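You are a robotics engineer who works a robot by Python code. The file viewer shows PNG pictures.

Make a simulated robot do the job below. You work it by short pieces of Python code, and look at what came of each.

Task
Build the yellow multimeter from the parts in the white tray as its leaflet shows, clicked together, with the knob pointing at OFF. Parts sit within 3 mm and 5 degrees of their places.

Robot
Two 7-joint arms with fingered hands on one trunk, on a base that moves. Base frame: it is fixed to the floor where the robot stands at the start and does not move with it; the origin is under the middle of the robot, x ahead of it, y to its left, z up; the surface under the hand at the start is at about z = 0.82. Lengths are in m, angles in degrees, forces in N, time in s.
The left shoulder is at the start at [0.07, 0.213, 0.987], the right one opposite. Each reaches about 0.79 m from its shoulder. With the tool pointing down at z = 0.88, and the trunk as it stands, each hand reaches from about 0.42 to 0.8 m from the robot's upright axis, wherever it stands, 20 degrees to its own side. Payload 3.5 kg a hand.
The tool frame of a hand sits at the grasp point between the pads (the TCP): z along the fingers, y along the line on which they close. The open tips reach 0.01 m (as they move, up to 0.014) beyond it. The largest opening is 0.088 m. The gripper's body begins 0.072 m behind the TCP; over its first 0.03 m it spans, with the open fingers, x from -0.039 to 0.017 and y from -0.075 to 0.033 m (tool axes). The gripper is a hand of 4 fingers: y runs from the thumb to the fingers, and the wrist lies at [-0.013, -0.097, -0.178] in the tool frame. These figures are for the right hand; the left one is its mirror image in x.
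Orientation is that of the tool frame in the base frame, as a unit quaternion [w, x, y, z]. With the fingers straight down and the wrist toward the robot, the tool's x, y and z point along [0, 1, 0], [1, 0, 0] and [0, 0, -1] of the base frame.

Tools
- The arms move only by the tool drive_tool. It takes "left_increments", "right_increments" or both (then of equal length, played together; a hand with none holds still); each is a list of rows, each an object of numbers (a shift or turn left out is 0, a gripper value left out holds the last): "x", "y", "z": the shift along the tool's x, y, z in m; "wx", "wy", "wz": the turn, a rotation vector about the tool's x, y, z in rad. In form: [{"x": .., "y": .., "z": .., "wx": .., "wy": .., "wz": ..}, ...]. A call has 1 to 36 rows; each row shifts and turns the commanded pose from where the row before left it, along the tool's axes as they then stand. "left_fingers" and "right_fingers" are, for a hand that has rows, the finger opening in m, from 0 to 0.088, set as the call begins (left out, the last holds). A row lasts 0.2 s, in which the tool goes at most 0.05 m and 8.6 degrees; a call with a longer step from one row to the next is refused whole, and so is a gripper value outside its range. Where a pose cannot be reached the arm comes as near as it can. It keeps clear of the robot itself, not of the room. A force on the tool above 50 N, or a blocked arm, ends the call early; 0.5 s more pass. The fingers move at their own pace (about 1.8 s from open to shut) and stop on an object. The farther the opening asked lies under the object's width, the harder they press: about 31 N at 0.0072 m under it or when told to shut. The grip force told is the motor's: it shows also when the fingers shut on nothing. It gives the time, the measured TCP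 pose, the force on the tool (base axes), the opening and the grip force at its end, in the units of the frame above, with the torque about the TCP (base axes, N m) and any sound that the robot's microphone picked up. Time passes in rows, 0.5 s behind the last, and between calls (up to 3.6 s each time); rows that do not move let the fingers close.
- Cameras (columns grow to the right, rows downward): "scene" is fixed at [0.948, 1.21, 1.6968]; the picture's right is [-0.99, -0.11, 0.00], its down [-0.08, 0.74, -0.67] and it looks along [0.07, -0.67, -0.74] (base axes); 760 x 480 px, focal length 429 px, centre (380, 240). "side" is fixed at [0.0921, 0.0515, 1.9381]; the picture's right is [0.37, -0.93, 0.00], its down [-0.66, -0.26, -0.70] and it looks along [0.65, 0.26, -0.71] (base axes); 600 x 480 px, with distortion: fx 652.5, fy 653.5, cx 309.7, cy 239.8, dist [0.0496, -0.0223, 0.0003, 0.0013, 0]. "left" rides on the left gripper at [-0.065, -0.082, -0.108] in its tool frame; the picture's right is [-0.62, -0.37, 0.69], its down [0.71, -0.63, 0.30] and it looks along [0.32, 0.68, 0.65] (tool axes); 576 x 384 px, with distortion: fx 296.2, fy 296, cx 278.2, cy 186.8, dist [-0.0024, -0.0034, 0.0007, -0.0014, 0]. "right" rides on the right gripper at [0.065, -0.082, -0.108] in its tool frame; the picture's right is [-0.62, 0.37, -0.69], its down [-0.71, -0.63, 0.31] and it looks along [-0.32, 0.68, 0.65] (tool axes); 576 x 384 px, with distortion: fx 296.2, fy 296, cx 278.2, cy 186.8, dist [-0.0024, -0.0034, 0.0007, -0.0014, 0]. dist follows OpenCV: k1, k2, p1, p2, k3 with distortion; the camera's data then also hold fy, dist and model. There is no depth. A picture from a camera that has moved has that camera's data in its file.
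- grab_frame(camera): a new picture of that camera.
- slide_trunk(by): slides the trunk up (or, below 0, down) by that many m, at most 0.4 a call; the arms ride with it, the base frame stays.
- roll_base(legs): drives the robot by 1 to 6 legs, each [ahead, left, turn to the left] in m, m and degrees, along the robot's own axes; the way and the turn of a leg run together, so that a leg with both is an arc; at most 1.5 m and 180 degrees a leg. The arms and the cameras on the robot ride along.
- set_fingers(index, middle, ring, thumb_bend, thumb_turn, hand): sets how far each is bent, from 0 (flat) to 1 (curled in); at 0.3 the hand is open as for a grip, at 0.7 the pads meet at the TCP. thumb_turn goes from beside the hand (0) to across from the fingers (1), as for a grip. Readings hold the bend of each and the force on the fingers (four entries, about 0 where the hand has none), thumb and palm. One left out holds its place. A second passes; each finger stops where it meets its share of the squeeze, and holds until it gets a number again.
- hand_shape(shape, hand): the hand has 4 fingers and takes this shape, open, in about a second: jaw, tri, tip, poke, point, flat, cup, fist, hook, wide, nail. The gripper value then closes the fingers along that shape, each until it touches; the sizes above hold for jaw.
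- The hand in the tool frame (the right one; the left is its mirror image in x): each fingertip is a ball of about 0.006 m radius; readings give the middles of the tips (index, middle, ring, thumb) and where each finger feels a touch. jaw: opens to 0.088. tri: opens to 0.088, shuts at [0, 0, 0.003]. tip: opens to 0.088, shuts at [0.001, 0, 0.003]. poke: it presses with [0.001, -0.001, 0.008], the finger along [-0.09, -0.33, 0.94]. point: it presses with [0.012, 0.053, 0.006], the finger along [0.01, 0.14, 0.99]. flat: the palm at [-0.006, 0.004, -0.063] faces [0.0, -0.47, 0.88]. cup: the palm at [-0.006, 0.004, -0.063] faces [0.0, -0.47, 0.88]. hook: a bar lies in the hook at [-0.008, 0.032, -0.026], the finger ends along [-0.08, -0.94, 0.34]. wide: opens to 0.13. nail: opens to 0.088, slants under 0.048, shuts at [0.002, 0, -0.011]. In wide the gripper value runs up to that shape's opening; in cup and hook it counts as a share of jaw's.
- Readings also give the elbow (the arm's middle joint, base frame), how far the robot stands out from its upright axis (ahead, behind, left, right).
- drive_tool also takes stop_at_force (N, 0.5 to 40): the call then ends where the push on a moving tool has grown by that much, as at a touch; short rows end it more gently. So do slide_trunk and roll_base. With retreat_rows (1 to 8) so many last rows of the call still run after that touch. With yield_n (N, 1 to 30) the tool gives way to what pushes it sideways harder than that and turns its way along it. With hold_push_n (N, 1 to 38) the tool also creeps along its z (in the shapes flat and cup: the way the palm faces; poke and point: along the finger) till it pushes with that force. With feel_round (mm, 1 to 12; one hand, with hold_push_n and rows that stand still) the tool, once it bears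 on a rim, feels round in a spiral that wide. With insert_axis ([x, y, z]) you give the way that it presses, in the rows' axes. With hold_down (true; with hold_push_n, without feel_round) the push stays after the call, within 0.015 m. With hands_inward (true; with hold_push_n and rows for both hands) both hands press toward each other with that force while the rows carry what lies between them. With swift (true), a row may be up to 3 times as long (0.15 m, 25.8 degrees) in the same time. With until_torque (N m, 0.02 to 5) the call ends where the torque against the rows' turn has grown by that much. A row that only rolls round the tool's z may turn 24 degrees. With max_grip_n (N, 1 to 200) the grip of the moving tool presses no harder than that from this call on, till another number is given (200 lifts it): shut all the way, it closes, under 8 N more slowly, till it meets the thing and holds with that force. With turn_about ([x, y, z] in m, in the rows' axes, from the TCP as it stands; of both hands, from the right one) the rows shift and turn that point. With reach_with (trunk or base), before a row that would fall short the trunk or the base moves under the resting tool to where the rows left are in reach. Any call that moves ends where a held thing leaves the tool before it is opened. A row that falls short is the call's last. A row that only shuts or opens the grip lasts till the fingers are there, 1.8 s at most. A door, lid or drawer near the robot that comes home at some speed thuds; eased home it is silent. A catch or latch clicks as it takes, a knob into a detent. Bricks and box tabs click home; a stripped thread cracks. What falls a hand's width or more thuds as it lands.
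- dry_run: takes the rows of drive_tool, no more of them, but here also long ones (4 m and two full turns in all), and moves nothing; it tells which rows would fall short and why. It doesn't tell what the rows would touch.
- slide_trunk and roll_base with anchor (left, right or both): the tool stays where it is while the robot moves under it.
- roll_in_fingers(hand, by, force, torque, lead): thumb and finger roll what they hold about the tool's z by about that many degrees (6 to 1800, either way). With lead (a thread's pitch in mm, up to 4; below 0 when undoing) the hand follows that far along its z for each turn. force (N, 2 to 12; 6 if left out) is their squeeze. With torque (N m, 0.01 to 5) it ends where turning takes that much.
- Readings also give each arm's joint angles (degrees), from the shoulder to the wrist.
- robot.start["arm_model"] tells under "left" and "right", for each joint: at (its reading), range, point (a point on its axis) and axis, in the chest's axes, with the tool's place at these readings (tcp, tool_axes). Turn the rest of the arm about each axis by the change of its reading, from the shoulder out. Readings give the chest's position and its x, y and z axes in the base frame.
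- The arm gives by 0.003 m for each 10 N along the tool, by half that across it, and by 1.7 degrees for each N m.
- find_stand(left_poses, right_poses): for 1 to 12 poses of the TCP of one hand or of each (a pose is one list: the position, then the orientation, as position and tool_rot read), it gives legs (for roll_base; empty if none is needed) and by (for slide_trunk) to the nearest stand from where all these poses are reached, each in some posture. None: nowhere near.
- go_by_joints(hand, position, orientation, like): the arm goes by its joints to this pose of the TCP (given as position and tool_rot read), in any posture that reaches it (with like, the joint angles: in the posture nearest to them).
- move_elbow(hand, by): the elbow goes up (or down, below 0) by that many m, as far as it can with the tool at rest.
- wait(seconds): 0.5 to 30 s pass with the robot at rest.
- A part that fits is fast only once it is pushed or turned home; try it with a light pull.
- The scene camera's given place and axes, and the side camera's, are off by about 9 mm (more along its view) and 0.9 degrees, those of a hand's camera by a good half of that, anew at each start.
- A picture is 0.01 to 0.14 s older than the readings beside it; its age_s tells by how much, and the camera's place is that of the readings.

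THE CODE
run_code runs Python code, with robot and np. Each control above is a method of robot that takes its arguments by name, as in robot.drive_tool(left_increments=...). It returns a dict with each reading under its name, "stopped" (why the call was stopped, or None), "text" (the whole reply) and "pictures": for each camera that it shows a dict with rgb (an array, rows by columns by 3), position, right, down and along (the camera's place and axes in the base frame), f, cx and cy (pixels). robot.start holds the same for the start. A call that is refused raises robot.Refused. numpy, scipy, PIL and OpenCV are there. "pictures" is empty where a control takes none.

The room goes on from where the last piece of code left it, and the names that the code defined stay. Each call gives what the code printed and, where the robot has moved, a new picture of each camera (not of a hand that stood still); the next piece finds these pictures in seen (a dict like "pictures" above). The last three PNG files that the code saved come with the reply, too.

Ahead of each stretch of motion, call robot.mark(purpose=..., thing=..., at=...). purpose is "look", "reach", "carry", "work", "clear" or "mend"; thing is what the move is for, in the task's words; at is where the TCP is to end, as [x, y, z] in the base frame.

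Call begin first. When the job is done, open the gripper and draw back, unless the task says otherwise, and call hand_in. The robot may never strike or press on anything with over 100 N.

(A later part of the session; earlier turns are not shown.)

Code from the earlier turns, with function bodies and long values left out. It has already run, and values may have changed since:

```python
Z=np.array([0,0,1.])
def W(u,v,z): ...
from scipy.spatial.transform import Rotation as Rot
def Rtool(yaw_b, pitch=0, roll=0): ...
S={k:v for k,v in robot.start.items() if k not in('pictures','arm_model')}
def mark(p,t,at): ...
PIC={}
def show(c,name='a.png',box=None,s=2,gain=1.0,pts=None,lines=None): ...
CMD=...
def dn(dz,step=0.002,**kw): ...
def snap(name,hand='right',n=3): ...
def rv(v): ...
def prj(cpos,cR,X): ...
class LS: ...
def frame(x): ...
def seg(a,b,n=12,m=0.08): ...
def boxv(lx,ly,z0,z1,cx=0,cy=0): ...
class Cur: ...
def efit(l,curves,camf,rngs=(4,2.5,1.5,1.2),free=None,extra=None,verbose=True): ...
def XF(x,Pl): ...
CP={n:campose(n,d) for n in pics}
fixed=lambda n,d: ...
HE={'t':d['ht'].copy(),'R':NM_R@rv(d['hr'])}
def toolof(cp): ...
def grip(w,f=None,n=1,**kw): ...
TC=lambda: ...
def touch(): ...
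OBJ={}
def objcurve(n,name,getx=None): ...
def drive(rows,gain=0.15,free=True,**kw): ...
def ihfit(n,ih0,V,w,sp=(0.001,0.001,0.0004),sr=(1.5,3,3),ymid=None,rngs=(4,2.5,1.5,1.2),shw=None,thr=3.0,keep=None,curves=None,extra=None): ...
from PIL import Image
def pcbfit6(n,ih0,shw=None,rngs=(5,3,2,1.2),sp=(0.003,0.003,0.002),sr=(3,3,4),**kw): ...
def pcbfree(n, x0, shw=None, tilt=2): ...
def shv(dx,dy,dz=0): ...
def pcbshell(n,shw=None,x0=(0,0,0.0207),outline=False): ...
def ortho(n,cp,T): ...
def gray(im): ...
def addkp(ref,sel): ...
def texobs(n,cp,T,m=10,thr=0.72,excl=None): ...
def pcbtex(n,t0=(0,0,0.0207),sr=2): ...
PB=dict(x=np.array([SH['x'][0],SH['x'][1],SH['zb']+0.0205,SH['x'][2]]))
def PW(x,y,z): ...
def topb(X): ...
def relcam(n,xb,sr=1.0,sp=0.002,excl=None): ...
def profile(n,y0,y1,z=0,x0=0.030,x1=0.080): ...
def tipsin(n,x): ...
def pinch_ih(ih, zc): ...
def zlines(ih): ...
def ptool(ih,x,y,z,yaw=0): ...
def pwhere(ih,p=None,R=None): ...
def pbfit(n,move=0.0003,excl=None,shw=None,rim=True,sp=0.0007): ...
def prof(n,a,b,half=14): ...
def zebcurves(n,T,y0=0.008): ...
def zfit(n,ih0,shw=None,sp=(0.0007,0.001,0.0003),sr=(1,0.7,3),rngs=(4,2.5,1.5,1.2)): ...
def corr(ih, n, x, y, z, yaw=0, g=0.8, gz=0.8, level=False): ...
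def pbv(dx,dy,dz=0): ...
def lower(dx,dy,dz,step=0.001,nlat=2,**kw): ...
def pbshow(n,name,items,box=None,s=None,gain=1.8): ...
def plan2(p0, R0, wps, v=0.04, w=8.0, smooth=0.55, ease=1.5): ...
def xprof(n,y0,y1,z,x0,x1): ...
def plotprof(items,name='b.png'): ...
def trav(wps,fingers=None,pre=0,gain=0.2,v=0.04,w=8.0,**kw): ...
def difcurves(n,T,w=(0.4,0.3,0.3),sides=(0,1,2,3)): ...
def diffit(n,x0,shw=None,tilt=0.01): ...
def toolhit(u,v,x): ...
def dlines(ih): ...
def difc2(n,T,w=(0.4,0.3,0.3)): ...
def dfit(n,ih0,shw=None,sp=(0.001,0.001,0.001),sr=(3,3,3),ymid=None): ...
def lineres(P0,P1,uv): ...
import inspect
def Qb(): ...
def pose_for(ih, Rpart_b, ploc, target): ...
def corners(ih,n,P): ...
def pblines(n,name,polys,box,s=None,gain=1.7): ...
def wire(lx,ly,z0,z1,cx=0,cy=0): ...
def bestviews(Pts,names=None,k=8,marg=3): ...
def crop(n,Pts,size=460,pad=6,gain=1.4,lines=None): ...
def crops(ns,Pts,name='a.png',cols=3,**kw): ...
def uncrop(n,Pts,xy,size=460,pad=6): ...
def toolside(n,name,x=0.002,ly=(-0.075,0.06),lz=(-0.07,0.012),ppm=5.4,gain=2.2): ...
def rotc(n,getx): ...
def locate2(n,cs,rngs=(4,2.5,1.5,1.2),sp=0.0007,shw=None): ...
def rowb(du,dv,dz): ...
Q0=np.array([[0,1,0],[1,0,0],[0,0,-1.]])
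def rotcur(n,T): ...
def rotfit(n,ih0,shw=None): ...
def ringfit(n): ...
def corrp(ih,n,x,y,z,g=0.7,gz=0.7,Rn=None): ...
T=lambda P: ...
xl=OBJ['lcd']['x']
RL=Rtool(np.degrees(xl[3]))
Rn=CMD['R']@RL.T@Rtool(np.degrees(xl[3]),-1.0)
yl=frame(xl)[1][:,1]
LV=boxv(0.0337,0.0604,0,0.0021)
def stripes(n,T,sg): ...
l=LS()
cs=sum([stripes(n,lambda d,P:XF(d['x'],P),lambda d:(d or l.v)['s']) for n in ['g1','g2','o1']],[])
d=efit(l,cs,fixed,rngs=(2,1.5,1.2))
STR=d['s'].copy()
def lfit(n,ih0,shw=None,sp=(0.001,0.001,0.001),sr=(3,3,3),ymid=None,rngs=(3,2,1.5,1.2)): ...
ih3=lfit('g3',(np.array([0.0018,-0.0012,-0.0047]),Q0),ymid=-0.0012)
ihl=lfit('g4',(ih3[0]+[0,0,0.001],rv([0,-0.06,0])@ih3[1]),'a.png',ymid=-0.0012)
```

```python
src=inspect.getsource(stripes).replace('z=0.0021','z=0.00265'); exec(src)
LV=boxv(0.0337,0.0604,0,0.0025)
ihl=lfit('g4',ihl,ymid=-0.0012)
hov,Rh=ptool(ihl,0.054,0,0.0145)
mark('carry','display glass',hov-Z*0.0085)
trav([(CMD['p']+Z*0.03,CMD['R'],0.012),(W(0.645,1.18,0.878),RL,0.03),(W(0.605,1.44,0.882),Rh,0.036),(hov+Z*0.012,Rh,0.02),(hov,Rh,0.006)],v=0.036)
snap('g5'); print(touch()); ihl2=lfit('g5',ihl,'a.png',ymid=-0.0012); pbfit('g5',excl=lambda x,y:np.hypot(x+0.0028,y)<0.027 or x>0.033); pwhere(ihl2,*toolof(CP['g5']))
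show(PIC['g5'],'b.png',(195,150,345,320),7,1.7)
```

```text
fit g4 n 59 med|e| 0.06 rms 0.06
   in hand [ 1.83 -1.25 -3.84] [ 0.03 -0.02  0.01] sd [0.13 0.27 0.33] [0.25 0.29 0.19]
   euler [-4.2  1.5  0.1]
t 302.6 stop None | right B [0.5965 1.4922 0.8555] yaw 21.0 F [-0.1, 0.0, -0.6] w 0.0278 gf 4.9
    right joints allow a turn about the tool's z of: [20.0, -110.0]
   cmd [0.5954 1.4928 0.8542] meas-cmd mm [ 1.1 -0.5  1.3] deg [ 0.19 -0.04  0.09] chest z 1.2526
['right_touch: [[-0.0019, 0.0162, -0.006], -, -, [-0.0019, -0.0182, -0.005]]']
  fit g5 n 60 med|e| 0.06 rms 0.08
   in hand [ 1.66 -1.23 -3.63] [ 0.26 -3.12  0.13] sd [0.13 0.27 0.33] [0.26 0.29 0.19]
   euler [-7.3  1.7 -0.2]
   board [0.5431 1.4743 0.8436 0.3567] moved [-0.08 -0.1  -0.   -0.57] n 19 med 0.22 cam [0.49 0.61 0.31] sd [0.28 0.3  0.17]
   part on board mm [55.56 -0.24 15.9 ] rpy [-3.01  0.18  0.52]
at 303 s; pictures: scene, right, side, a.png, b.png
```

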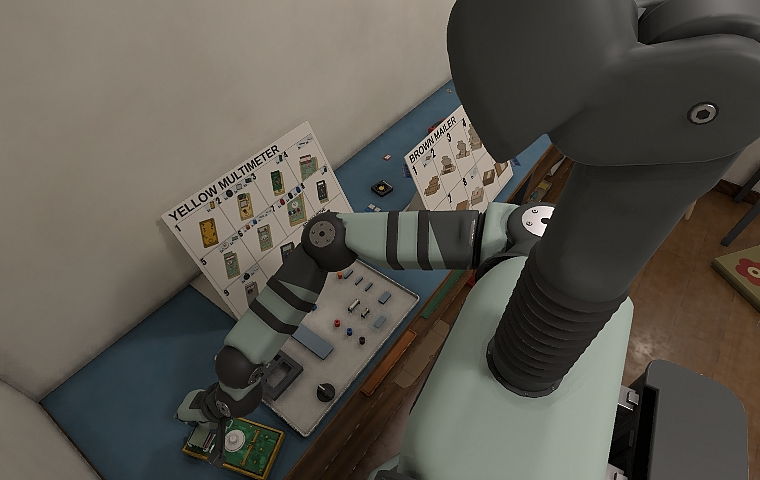

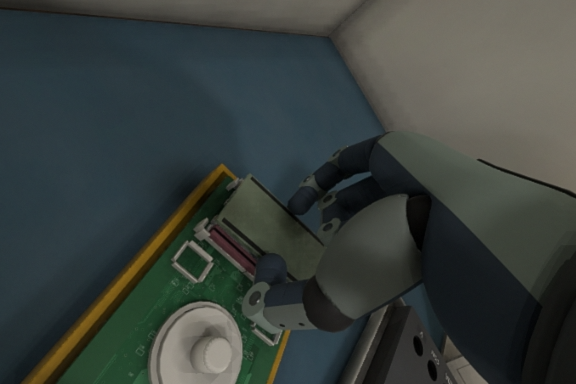

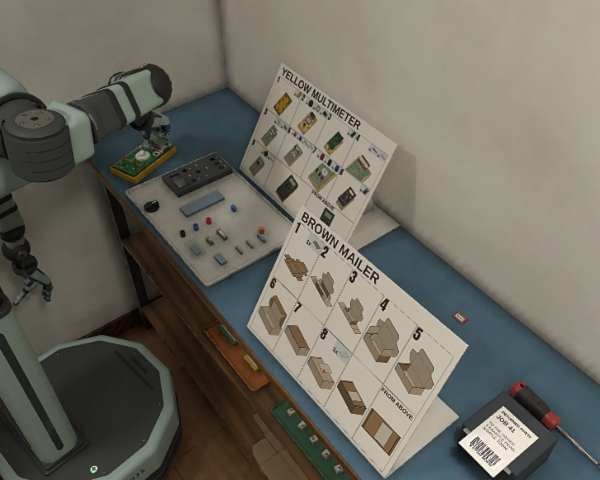

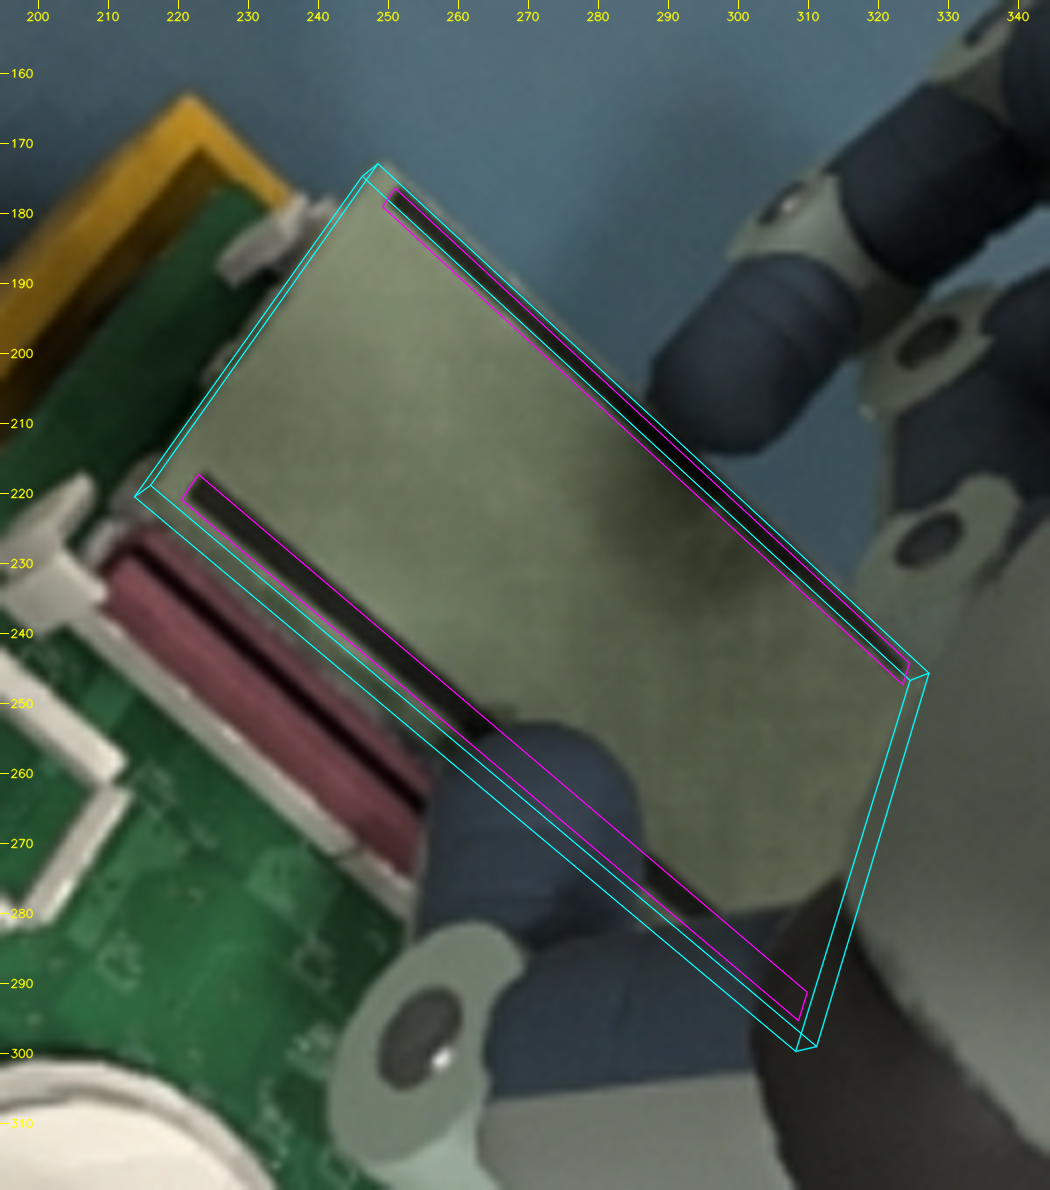

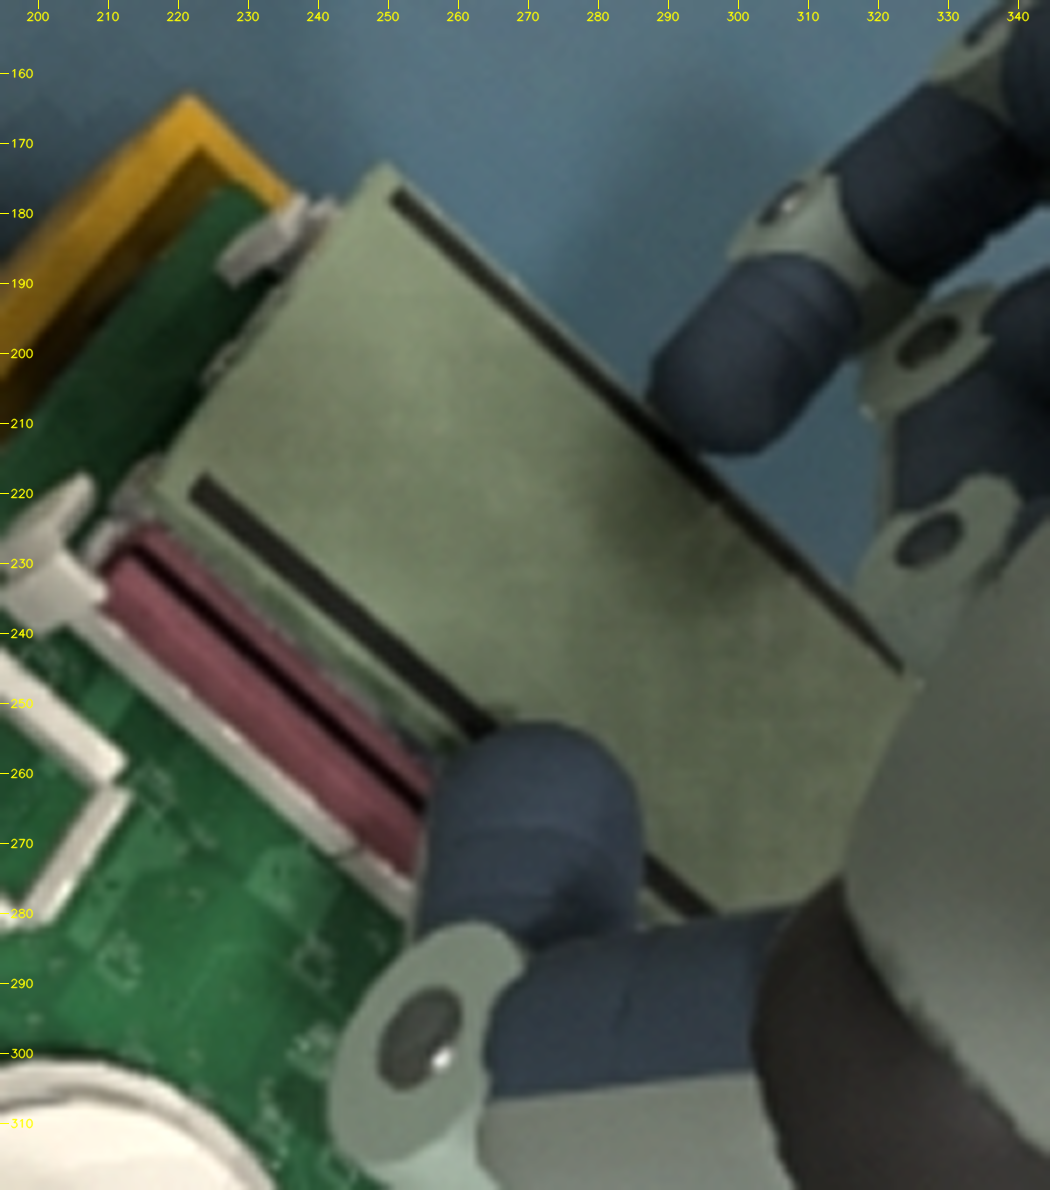

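```python
def guides(h=0.0095,t=0.0016,L=0.005,xa=0.0364,xb=0.0716,y=0.0306):
    o=[]
    for xx,sx in ((xa,1),(xb,-1)):
        for sy in (1,-1):
            o+=wire(t,L,0,h,xx-sx*t/2,sy*(y-L/2+0.0))+wire(L,t,0,h,xx+sx*L/2,sy*(y+t/2))
    return o
PBH={'g5':PB['x'].copy(),'d19':np.array([0.543,1.4747,0.8436,0.3564]),'d17':np.array([0.5431,1.4748,0.8436,0.356]),'o4':np.array([0.5429,1.4746,0.8436,0.3593])}
ims=[]
for lines in (False,True):
  for n in ['g5','d17','o4']:
    x=PBH[n]; P=XF(x,boxv(0.04,0.008,0,0.01,0.054,0.03))
    ims.append(crop(n,P,size=480,pad=2,gain=1.7,lines=[XF(x,g) for g in guides()] if lines else None))
Image.fromarray(np.vstack([np.hstack(ims[:3]),np.hstack(ims[3:])])).save('a.png')
```

```text
at 303 s; pictures: a.png
```

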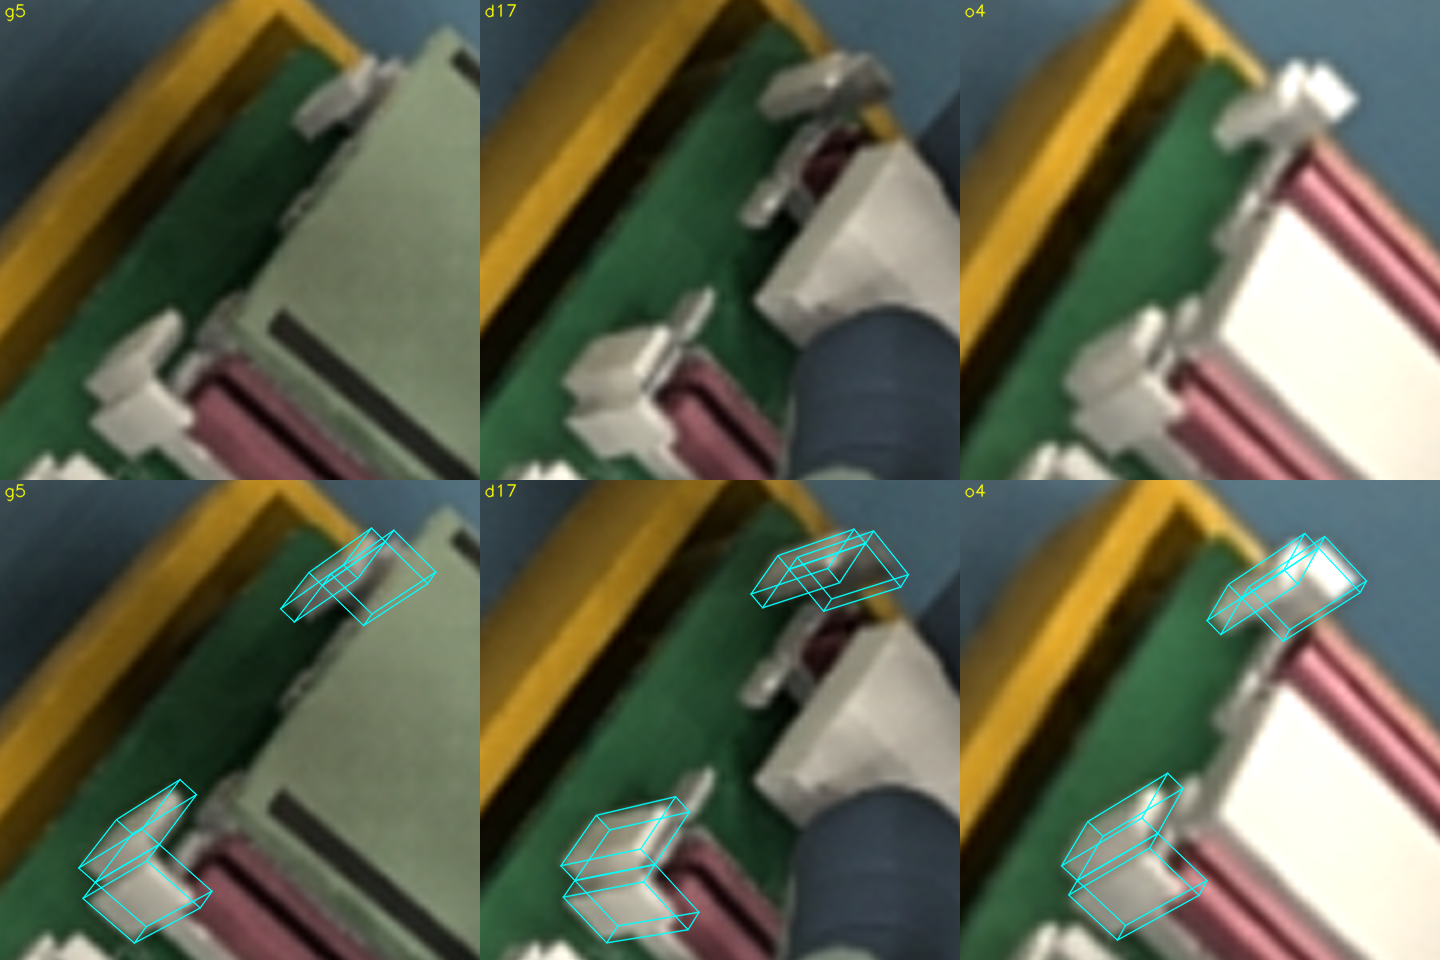

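```python
iha=(ihl2[0],rv([0,np.radians(-1.0),0])@ihl2[1])
pc,Rc=corr(iha,'g5',0.0538,0.0,0.0098,0,g=0.6,gz=0.7,level=True)
trav([(pc,Rc)],v=0.002,w=1.5,stop_at_force=2.0,free=False)
snap('g6'); print(touch()); ihl3=lfit('g6',iha,None,ymid=-0.0012); pbfit('g6',excl=lambda x,y:np.hypot(x+0.0028,y)<0.027 or x>0.033); pwhere(ihl3,*toolof(CP['g6']))
LC4=[[-0.017,-0.03,0],[0.017,-0.03,0],[-0.017,0.03,0],[0.017,0.03,0]]; corners(ihl3,'g6',LC4)
pblines('g6','a.png',guides(h=0.008),(195,150,345,320),s=7)
```

```text
seen-cmd [ 1.4 -0.   1.3]
t 304.1 stop None | right B [0.5942 1.4913 0.8496] yaw 20.6 F [-0.9, -1.0, 0.4] w 0.0274 gf 4.7
    right joints allow a turn about the tool's z of: [30.0, -100.0]
   cmd [0.5944 1.4925 0.8486] meas-cmd mm [-0.2 -1.2  1. ] deg [0.1  0.09 0.2 ] chest z 1.2526
['right_touch: [[-0.0021, 0.0169, -0.0047], -, -, [-0.0009, -0.0185, -0.0048]]']
  fit g6 n 59 med|e| 0.06 rms 0.09
   in hand [ 2.11 -1.23 -3.26] [-0.72  0.69  1.75] sd [0.12 0.27 0.33] [0.26 0.29 0.19]
   euler [-7.6  1.  -1.9]
   board [0.5431 1.4742 0.8436 0.3497] moved [-0.04 -0.09  0.   -0.4 ] n 16 med 0.29 cam [ 0.26  0.57 -0.16] sd [0.28 0.3  0.19]
   part on board mm [53.91  0.21  9.25] rpy [ 0.76 -0.36 -1.39]
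[[ 36.19 -29.36   8.75]
 [ 70.18 -30.19   8.96]
 [ 37.65  30.61   9.54]
 [ 71.64  29.79   9.76]]
at 304 s; pictures: scene, right, side, a.png
```

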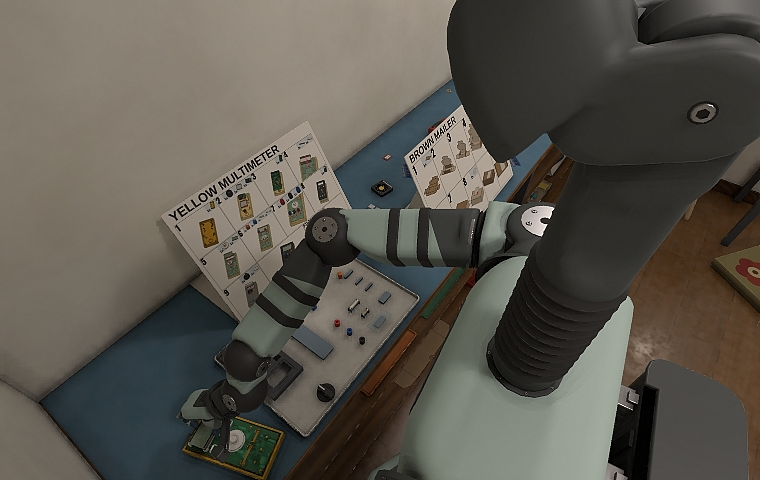

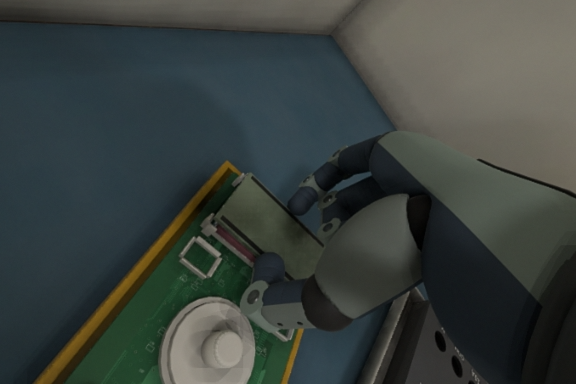

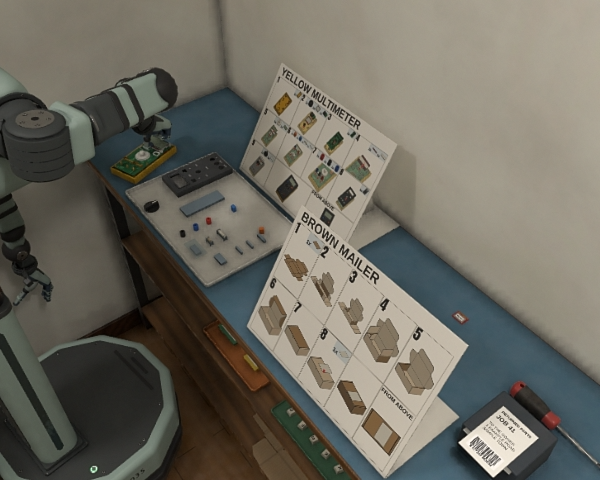

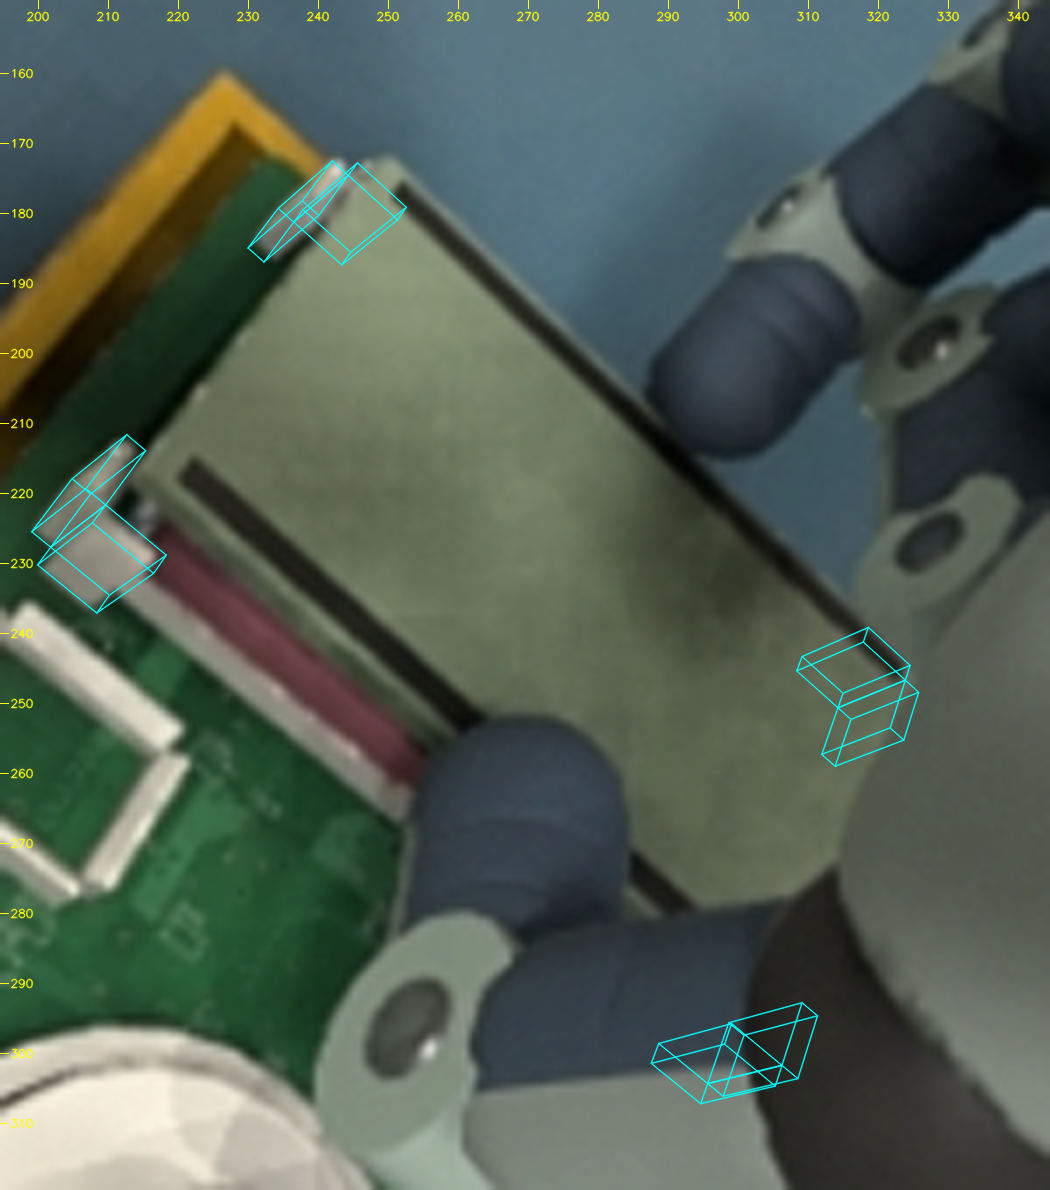

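```python
pc,Rc=corr(ihl3,'g6',0.054,0.0,0.0088,0,g=1.0,gz=1.0,level=True)
trav([(pc,Rc),(pc-Z*0.0038,Rc)],v=0.001,w=0.8,stop_at_force=2.0,free=False)
snap('g7'); print(touch()); ihl4=lfit('g7',ihl3,None,ymid=-0.0012); pbfit('g7',excl=lambda x,y:np.hypot(x+0.0028,y)<0.027 or x>0.033); pwhere(ihl4,*toolof(CP['g7'])); corners(ihl4,'g7',LC4)
pblines('g7','a.png',guides(h=0.008)[:24:2][:0]+wire(0.034,0.06,0.006,0.0085,0.054),(195,150,345,320),s=7)
```

```text
seen-cmd [ 1.1 -0.7  0.7]
t 306.1 stop stopped in row 7 (right hand): the force on the tool changed by as much as was asked; the commanded pose now lies on the row's line, as far along as the tool got | right B [0.5938 1.4922 0.8466] yaw 21.6 F [-0.5, -0.6, 0.5] w 0.0273 gf 5.2
    right joints allow a turn about the tool's z of: [30.0, -100.0] | stopped in row 7 (right hand): the force on the tool changed by as much as was asked; the commanded pose now lies on the row's line, as far along as the tool got
   cmd [0.5946 1.4923 0.8466] meas-cmd mm [-0.8 -0.1  0. ] deg [ 0.    0.02 -0.19] chest z 1.2526
['right_touch: [[-0.002, 0.0156, -0.0049], -, -, [-0.0013, -0.0186, -0.0048]]']
  fit g7 n 59 med|e| 0.08 rms 0.09
   in hand [ 2.16 -1.2  -3.31] [0.06 2.01 0.19] sd [0.12 0.27 0.33] [0.26 0.29 0.19]
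   euler [-5.6  1.1 -2.1]
   board [0.543  1.4741 0.8436 0.3517] moved [-0.15 -0.06 -0.    0.11] n 15 med 0.39 cam [0.9  0.43 0.85] sd [0.28 0.29 0.18]
   part on board mm [54.44  0.83  7.6 ] rpy [ 1.96  0.15 -0.53]
[[ 37.17 -28.99   6.62]
 [ 71.16 -29.3    6.53]
 [ 37.72  30.97   8.67]
 [ 71.72  30.66   8.58]]
at 306 s; pictures: scene, side, a.png
```

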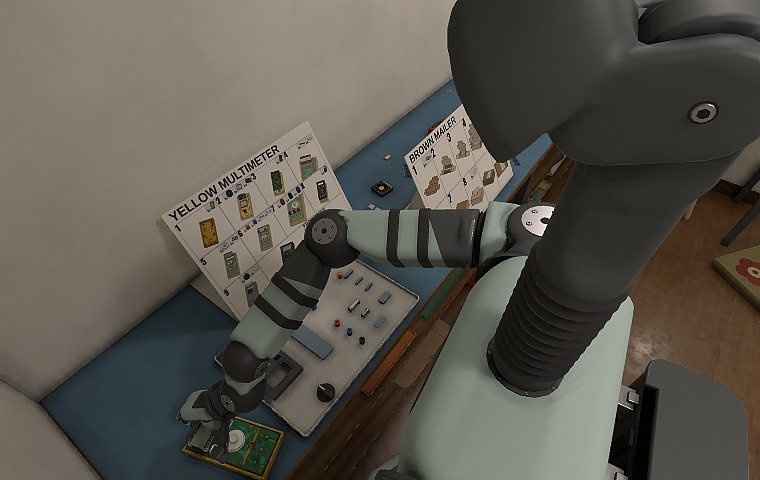

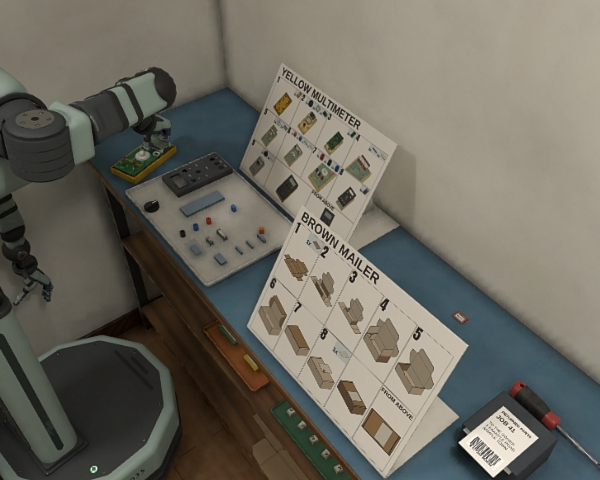

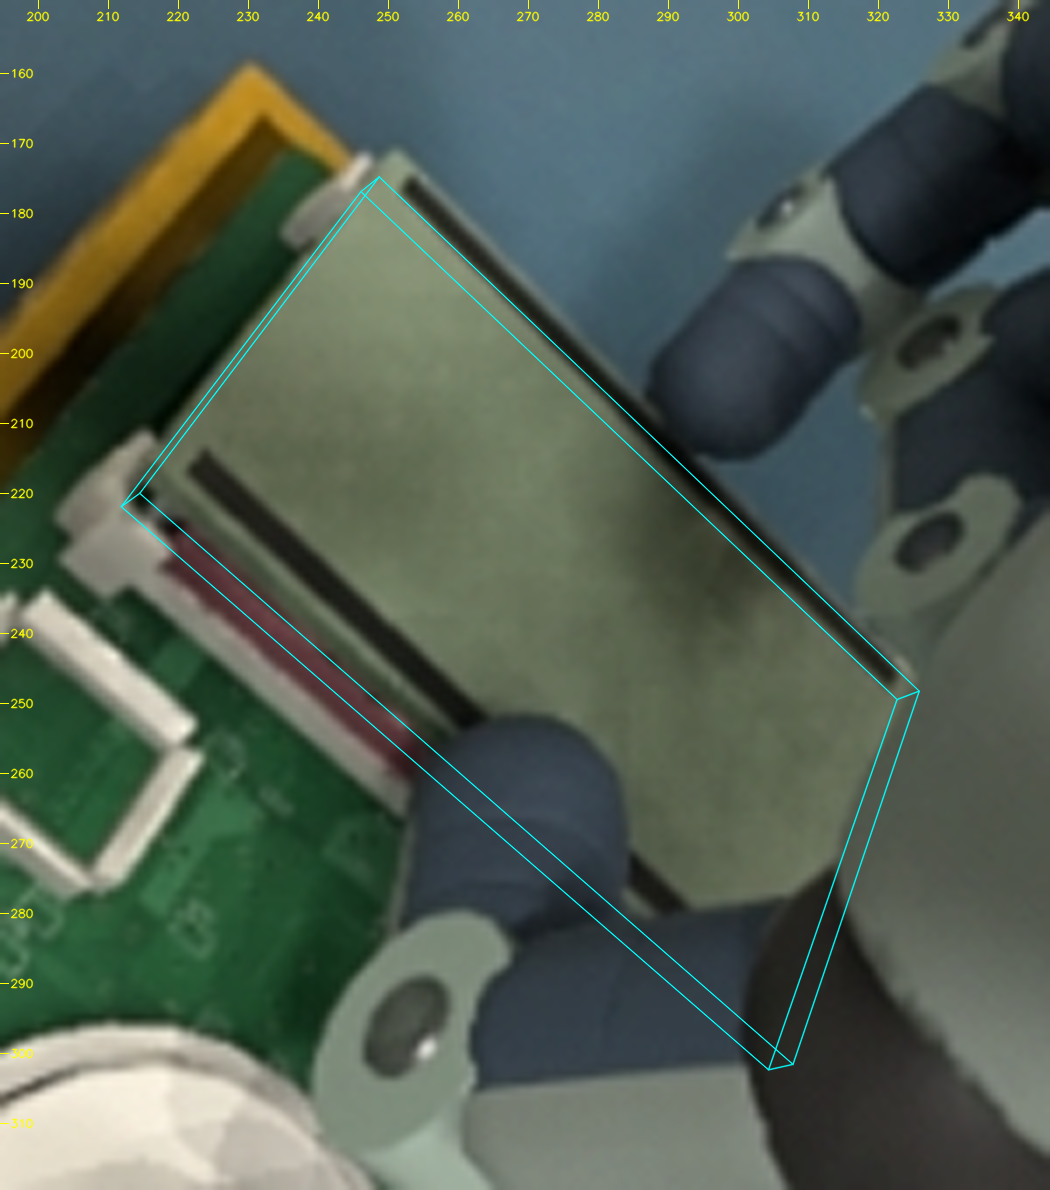

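```python
p1=CMD['p']+pbv(-0.0005,-0.0009); Rc=rv([0,0,np.radians(0.3)])@CMD['R']
trav([(p1,Rc,0.0005),(p1-Z*0.002,Rc,0.0007)],w=0.8,stop_at_force=2.5,free=False)
snap('g8'); print(touch()); ihl5=lfit('g8',ihl4,None,ymid=-0.0012); pbfit('g8',excl=lambda x,y:np.hypot(x+0.0028,y)<0.027 or x>0.033); pwhere(ihl5,*toolof(CP['g8'])); corners(ihl5,'g8',LC4)
pblines('g8','a.png',wire(0.034,0.06,0.006,0.0085,0.054),(195,150,345,320),s=7)
```

```text
t 308.0 stop stopped in row 7 (right hand): the force on the tool changed by as much as was asked; the commanded pose now lies on the row's line, as far along as the tool got | right B [0.5942 1.4906 0.8473] yaw 22.0 F [-0.2, 0.0, 0.6] w 0.0269 gf 5.1
    right joints allow a turn about the tool's z of: [30.0, -100.0] | stopped in row 7 (right hand): the force on the tool changed by as much as was asked; the commanded pose now lies on the row's line, as far along as the tool got
   cmd [0.5944 1.4913 0.8473] meas-cmd mm [-0.2 -0.7  0. ] deg [-0.03  0.24  0.01] chest z 1.2526
['right_touch: [[-0.0019, 0.0156, -0.0046], -, -, [-0.0016, -0.0185, -0.0056]]']
  fit g8 n 59 med|e| 0.06 rms 0.09
   in hand [ 1.97 -1.21 -3.25] [ 0.36 -2.2  -0.57] sd [0.12 0.27 0.33] [0.26 0.29 0.18]
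   euler [-7.8  1.4 -1.6]
   board [0.5428 1.4742 0.8436 0.3478] moved [-0.15  0.05  0.   -0.23] n 18 med 0.36 cam [ 0.9  -0.17 -0.52] sd [0.28 0.3  0.18]
   part on board mm [53.89 -0.28  6.47] rpy [-0.28  0.47  0.75]
[[ 37.29 -30.5    6.76]
 [ 71.28 -30.05   6.48]
 [ 36.5   29.5    6.46]
 [ 70.5   29.94   6.18]]
at 308 s; pictures: scene, side, a.png
```

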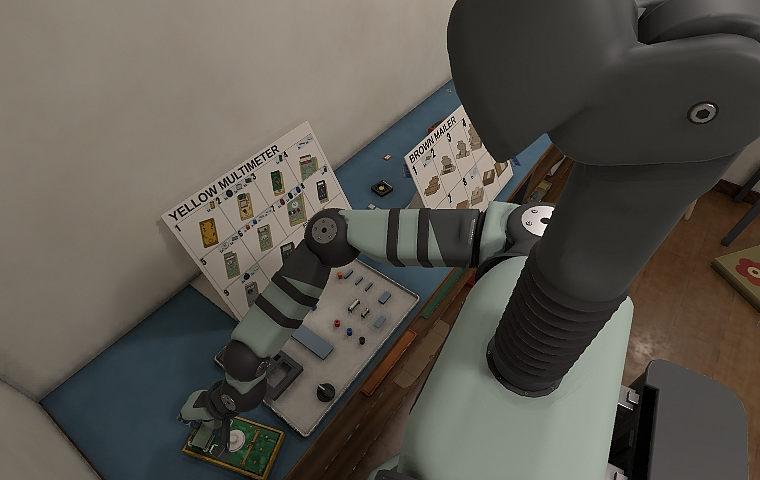

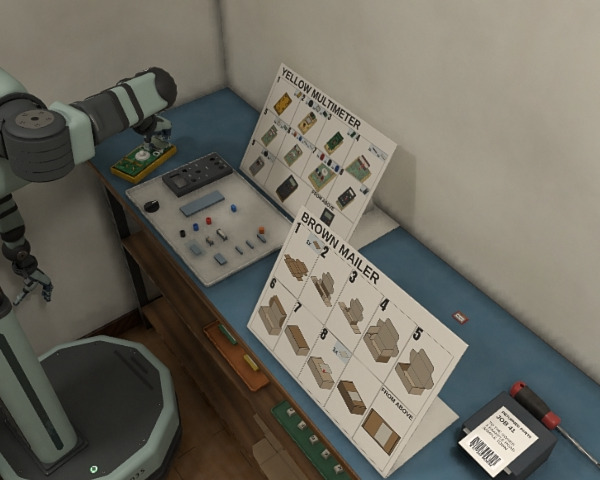

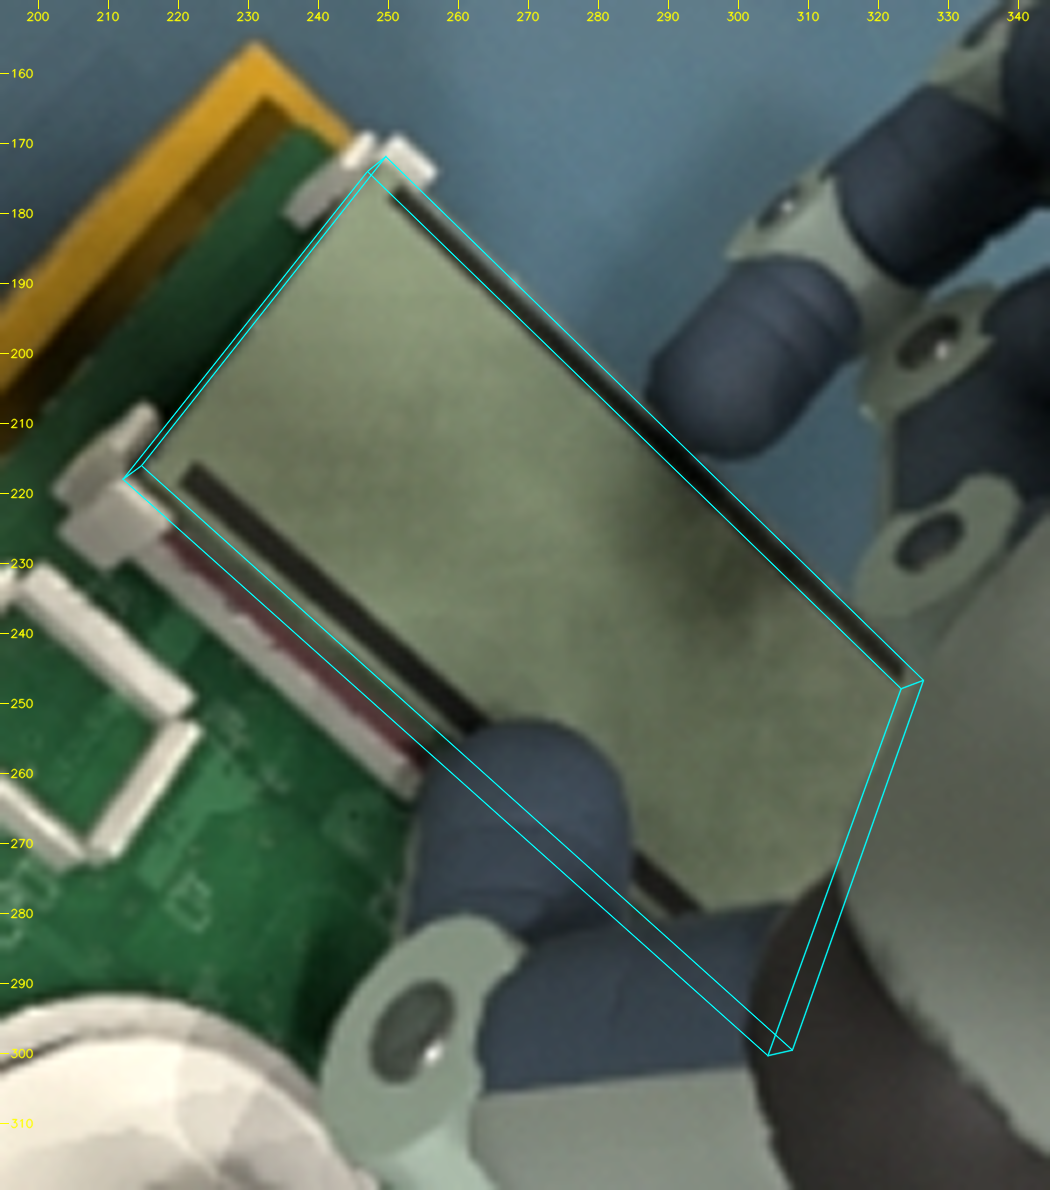

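```python
mark('clear','display glass',CMD['p']+Z*0.02)
grip(0.041,n=2)
snap('g9'); pbfit('g9',excl=lambda x,y:np.hypot(x+0.0028,y)<0.027 or x>0.033); ihx=lfit('g9',ihl5,None,ymid=-0.0012); pwhere(ihx,*toolof(CP['g9']))
PBH['g9']=PB['x'].copy()
Pb=XF([0.625,1.165,0.8248,0],boxv(0.016,0.016,0,0.014)); Po=XF([0.639,1.056,0.8248,0],boxv(0.016,0.016,0,0.014))
print(bestviews(Pb,k=14)); print(bestviews(Po,k=14))
locate2('g3',[objcurve('g3','lcd')]) if False else None
crops(['g1','g2','o1','o2','z2','t4'],Pb,'a.png',gain=1.7)
crops(['g1','o1','z9','z1','t4','d1'],Po,'b.png',gain=1.5)
```

```text
t 309.4 stop None | right B [0.5943 1.4908 0.8473] yaw 22.0 F [1.0, 0.1, -0.1] w 0.0424 gf 0.0
    right joints allow a turn about the tool's z of: [30.0, -100.0]
   cmd [0.5944 1.4913 0.8473] meas-cmd mm [-0.1 -0.5  0. ] deg [ 0.05  0.1  -0.  ] chest z 1.2526
   tips [[0.0017, 0.0271, -0.0101], [-0.0071, -0.0032, -0.0397], [-0.0214, -0.0062, -0.0468], [0.0009, -0.0273, -0.012]] ff [0.0, 0.1, 0.1, 0.0, 0.0, 0.1]
   board [0.5427 1.4742 0.8436 0.3484] moved [-0.11  0.05  0.    0.04] n 17 med 0.38 cam [ 0.65 -0.15 -0.47] sd [0.29 0.3  0.19]
  fit g9 n 66 med|e| 0.07 rms 0.09
   in hand [ 1.7  -1.22 -3.21] [ 0.3  -0.09  0.11] sd [0.13 0.27 0.33] [0.25 0.3  0.18]
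   euler [-7.9  1.7 -1.7]
   part on board mm [53.86 -0.43  6.44] rpy [-0.35  0.73  0.59]
[(52.56026436943232, 'g3', array([177., 161.])), (50.121636290512, 'g2', array([170., 164.])), (48.19545364063678, 'g4', array([163., 175.])), (44.43320740580314, 'g1', array([154., 179.])), (43.93631142624122, 'z1', array([105.,  36.])), (36.561496905255765, 'o3', array([212., 127.])), (35.842779652905605, 'o2', array([214., 131.])), (34.69718888661853, 'o1', array([174., 147.])), (29.51341081248567, 't4', array([111., 112.])), (23.812160504794726, 'h3', array([449., 336.])), (23.434048207747857, 'h2', array([443., 335.])), (23.291580809136452, 'b2', array([378., 196.])), (23.25842035639465, 'b3', array([378., 197.])), (23.171447691593958, 'h4', array([437., 335.]))]
[(45.65106074418718, 'a2', array([210., 265.])), (41.28725381567238, 'a0', array([188., 274.])), (41.230835937132724, 'a1', array([189., 272.])), (32.346156531727864, 'b2', array([374., 330.])), (32.286927946438524, 'b3', array([375., 330.])), (31.968831231758642, 'o3', array([331., 261.])), (31.87952655828138, 'z2', array([276., 163.])), (31.799739834112653, 'z3', array([275., 165.])), (31.54198131217587, 'o2', array([330., 262.])), (29.883983113469895, 'z1', array([256., 175.])), (29.200047553891704, 'b1', array([341., 329.])), (28.808346373159427, 'o1', array([300., 253.])), (28.794729310745616, 'd10', array([232.,  30.])), (28.653698375792164, 'b4', array([330., 330.]))]
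at 309 s; pictures: scene, right, side, a.png, b.png
```

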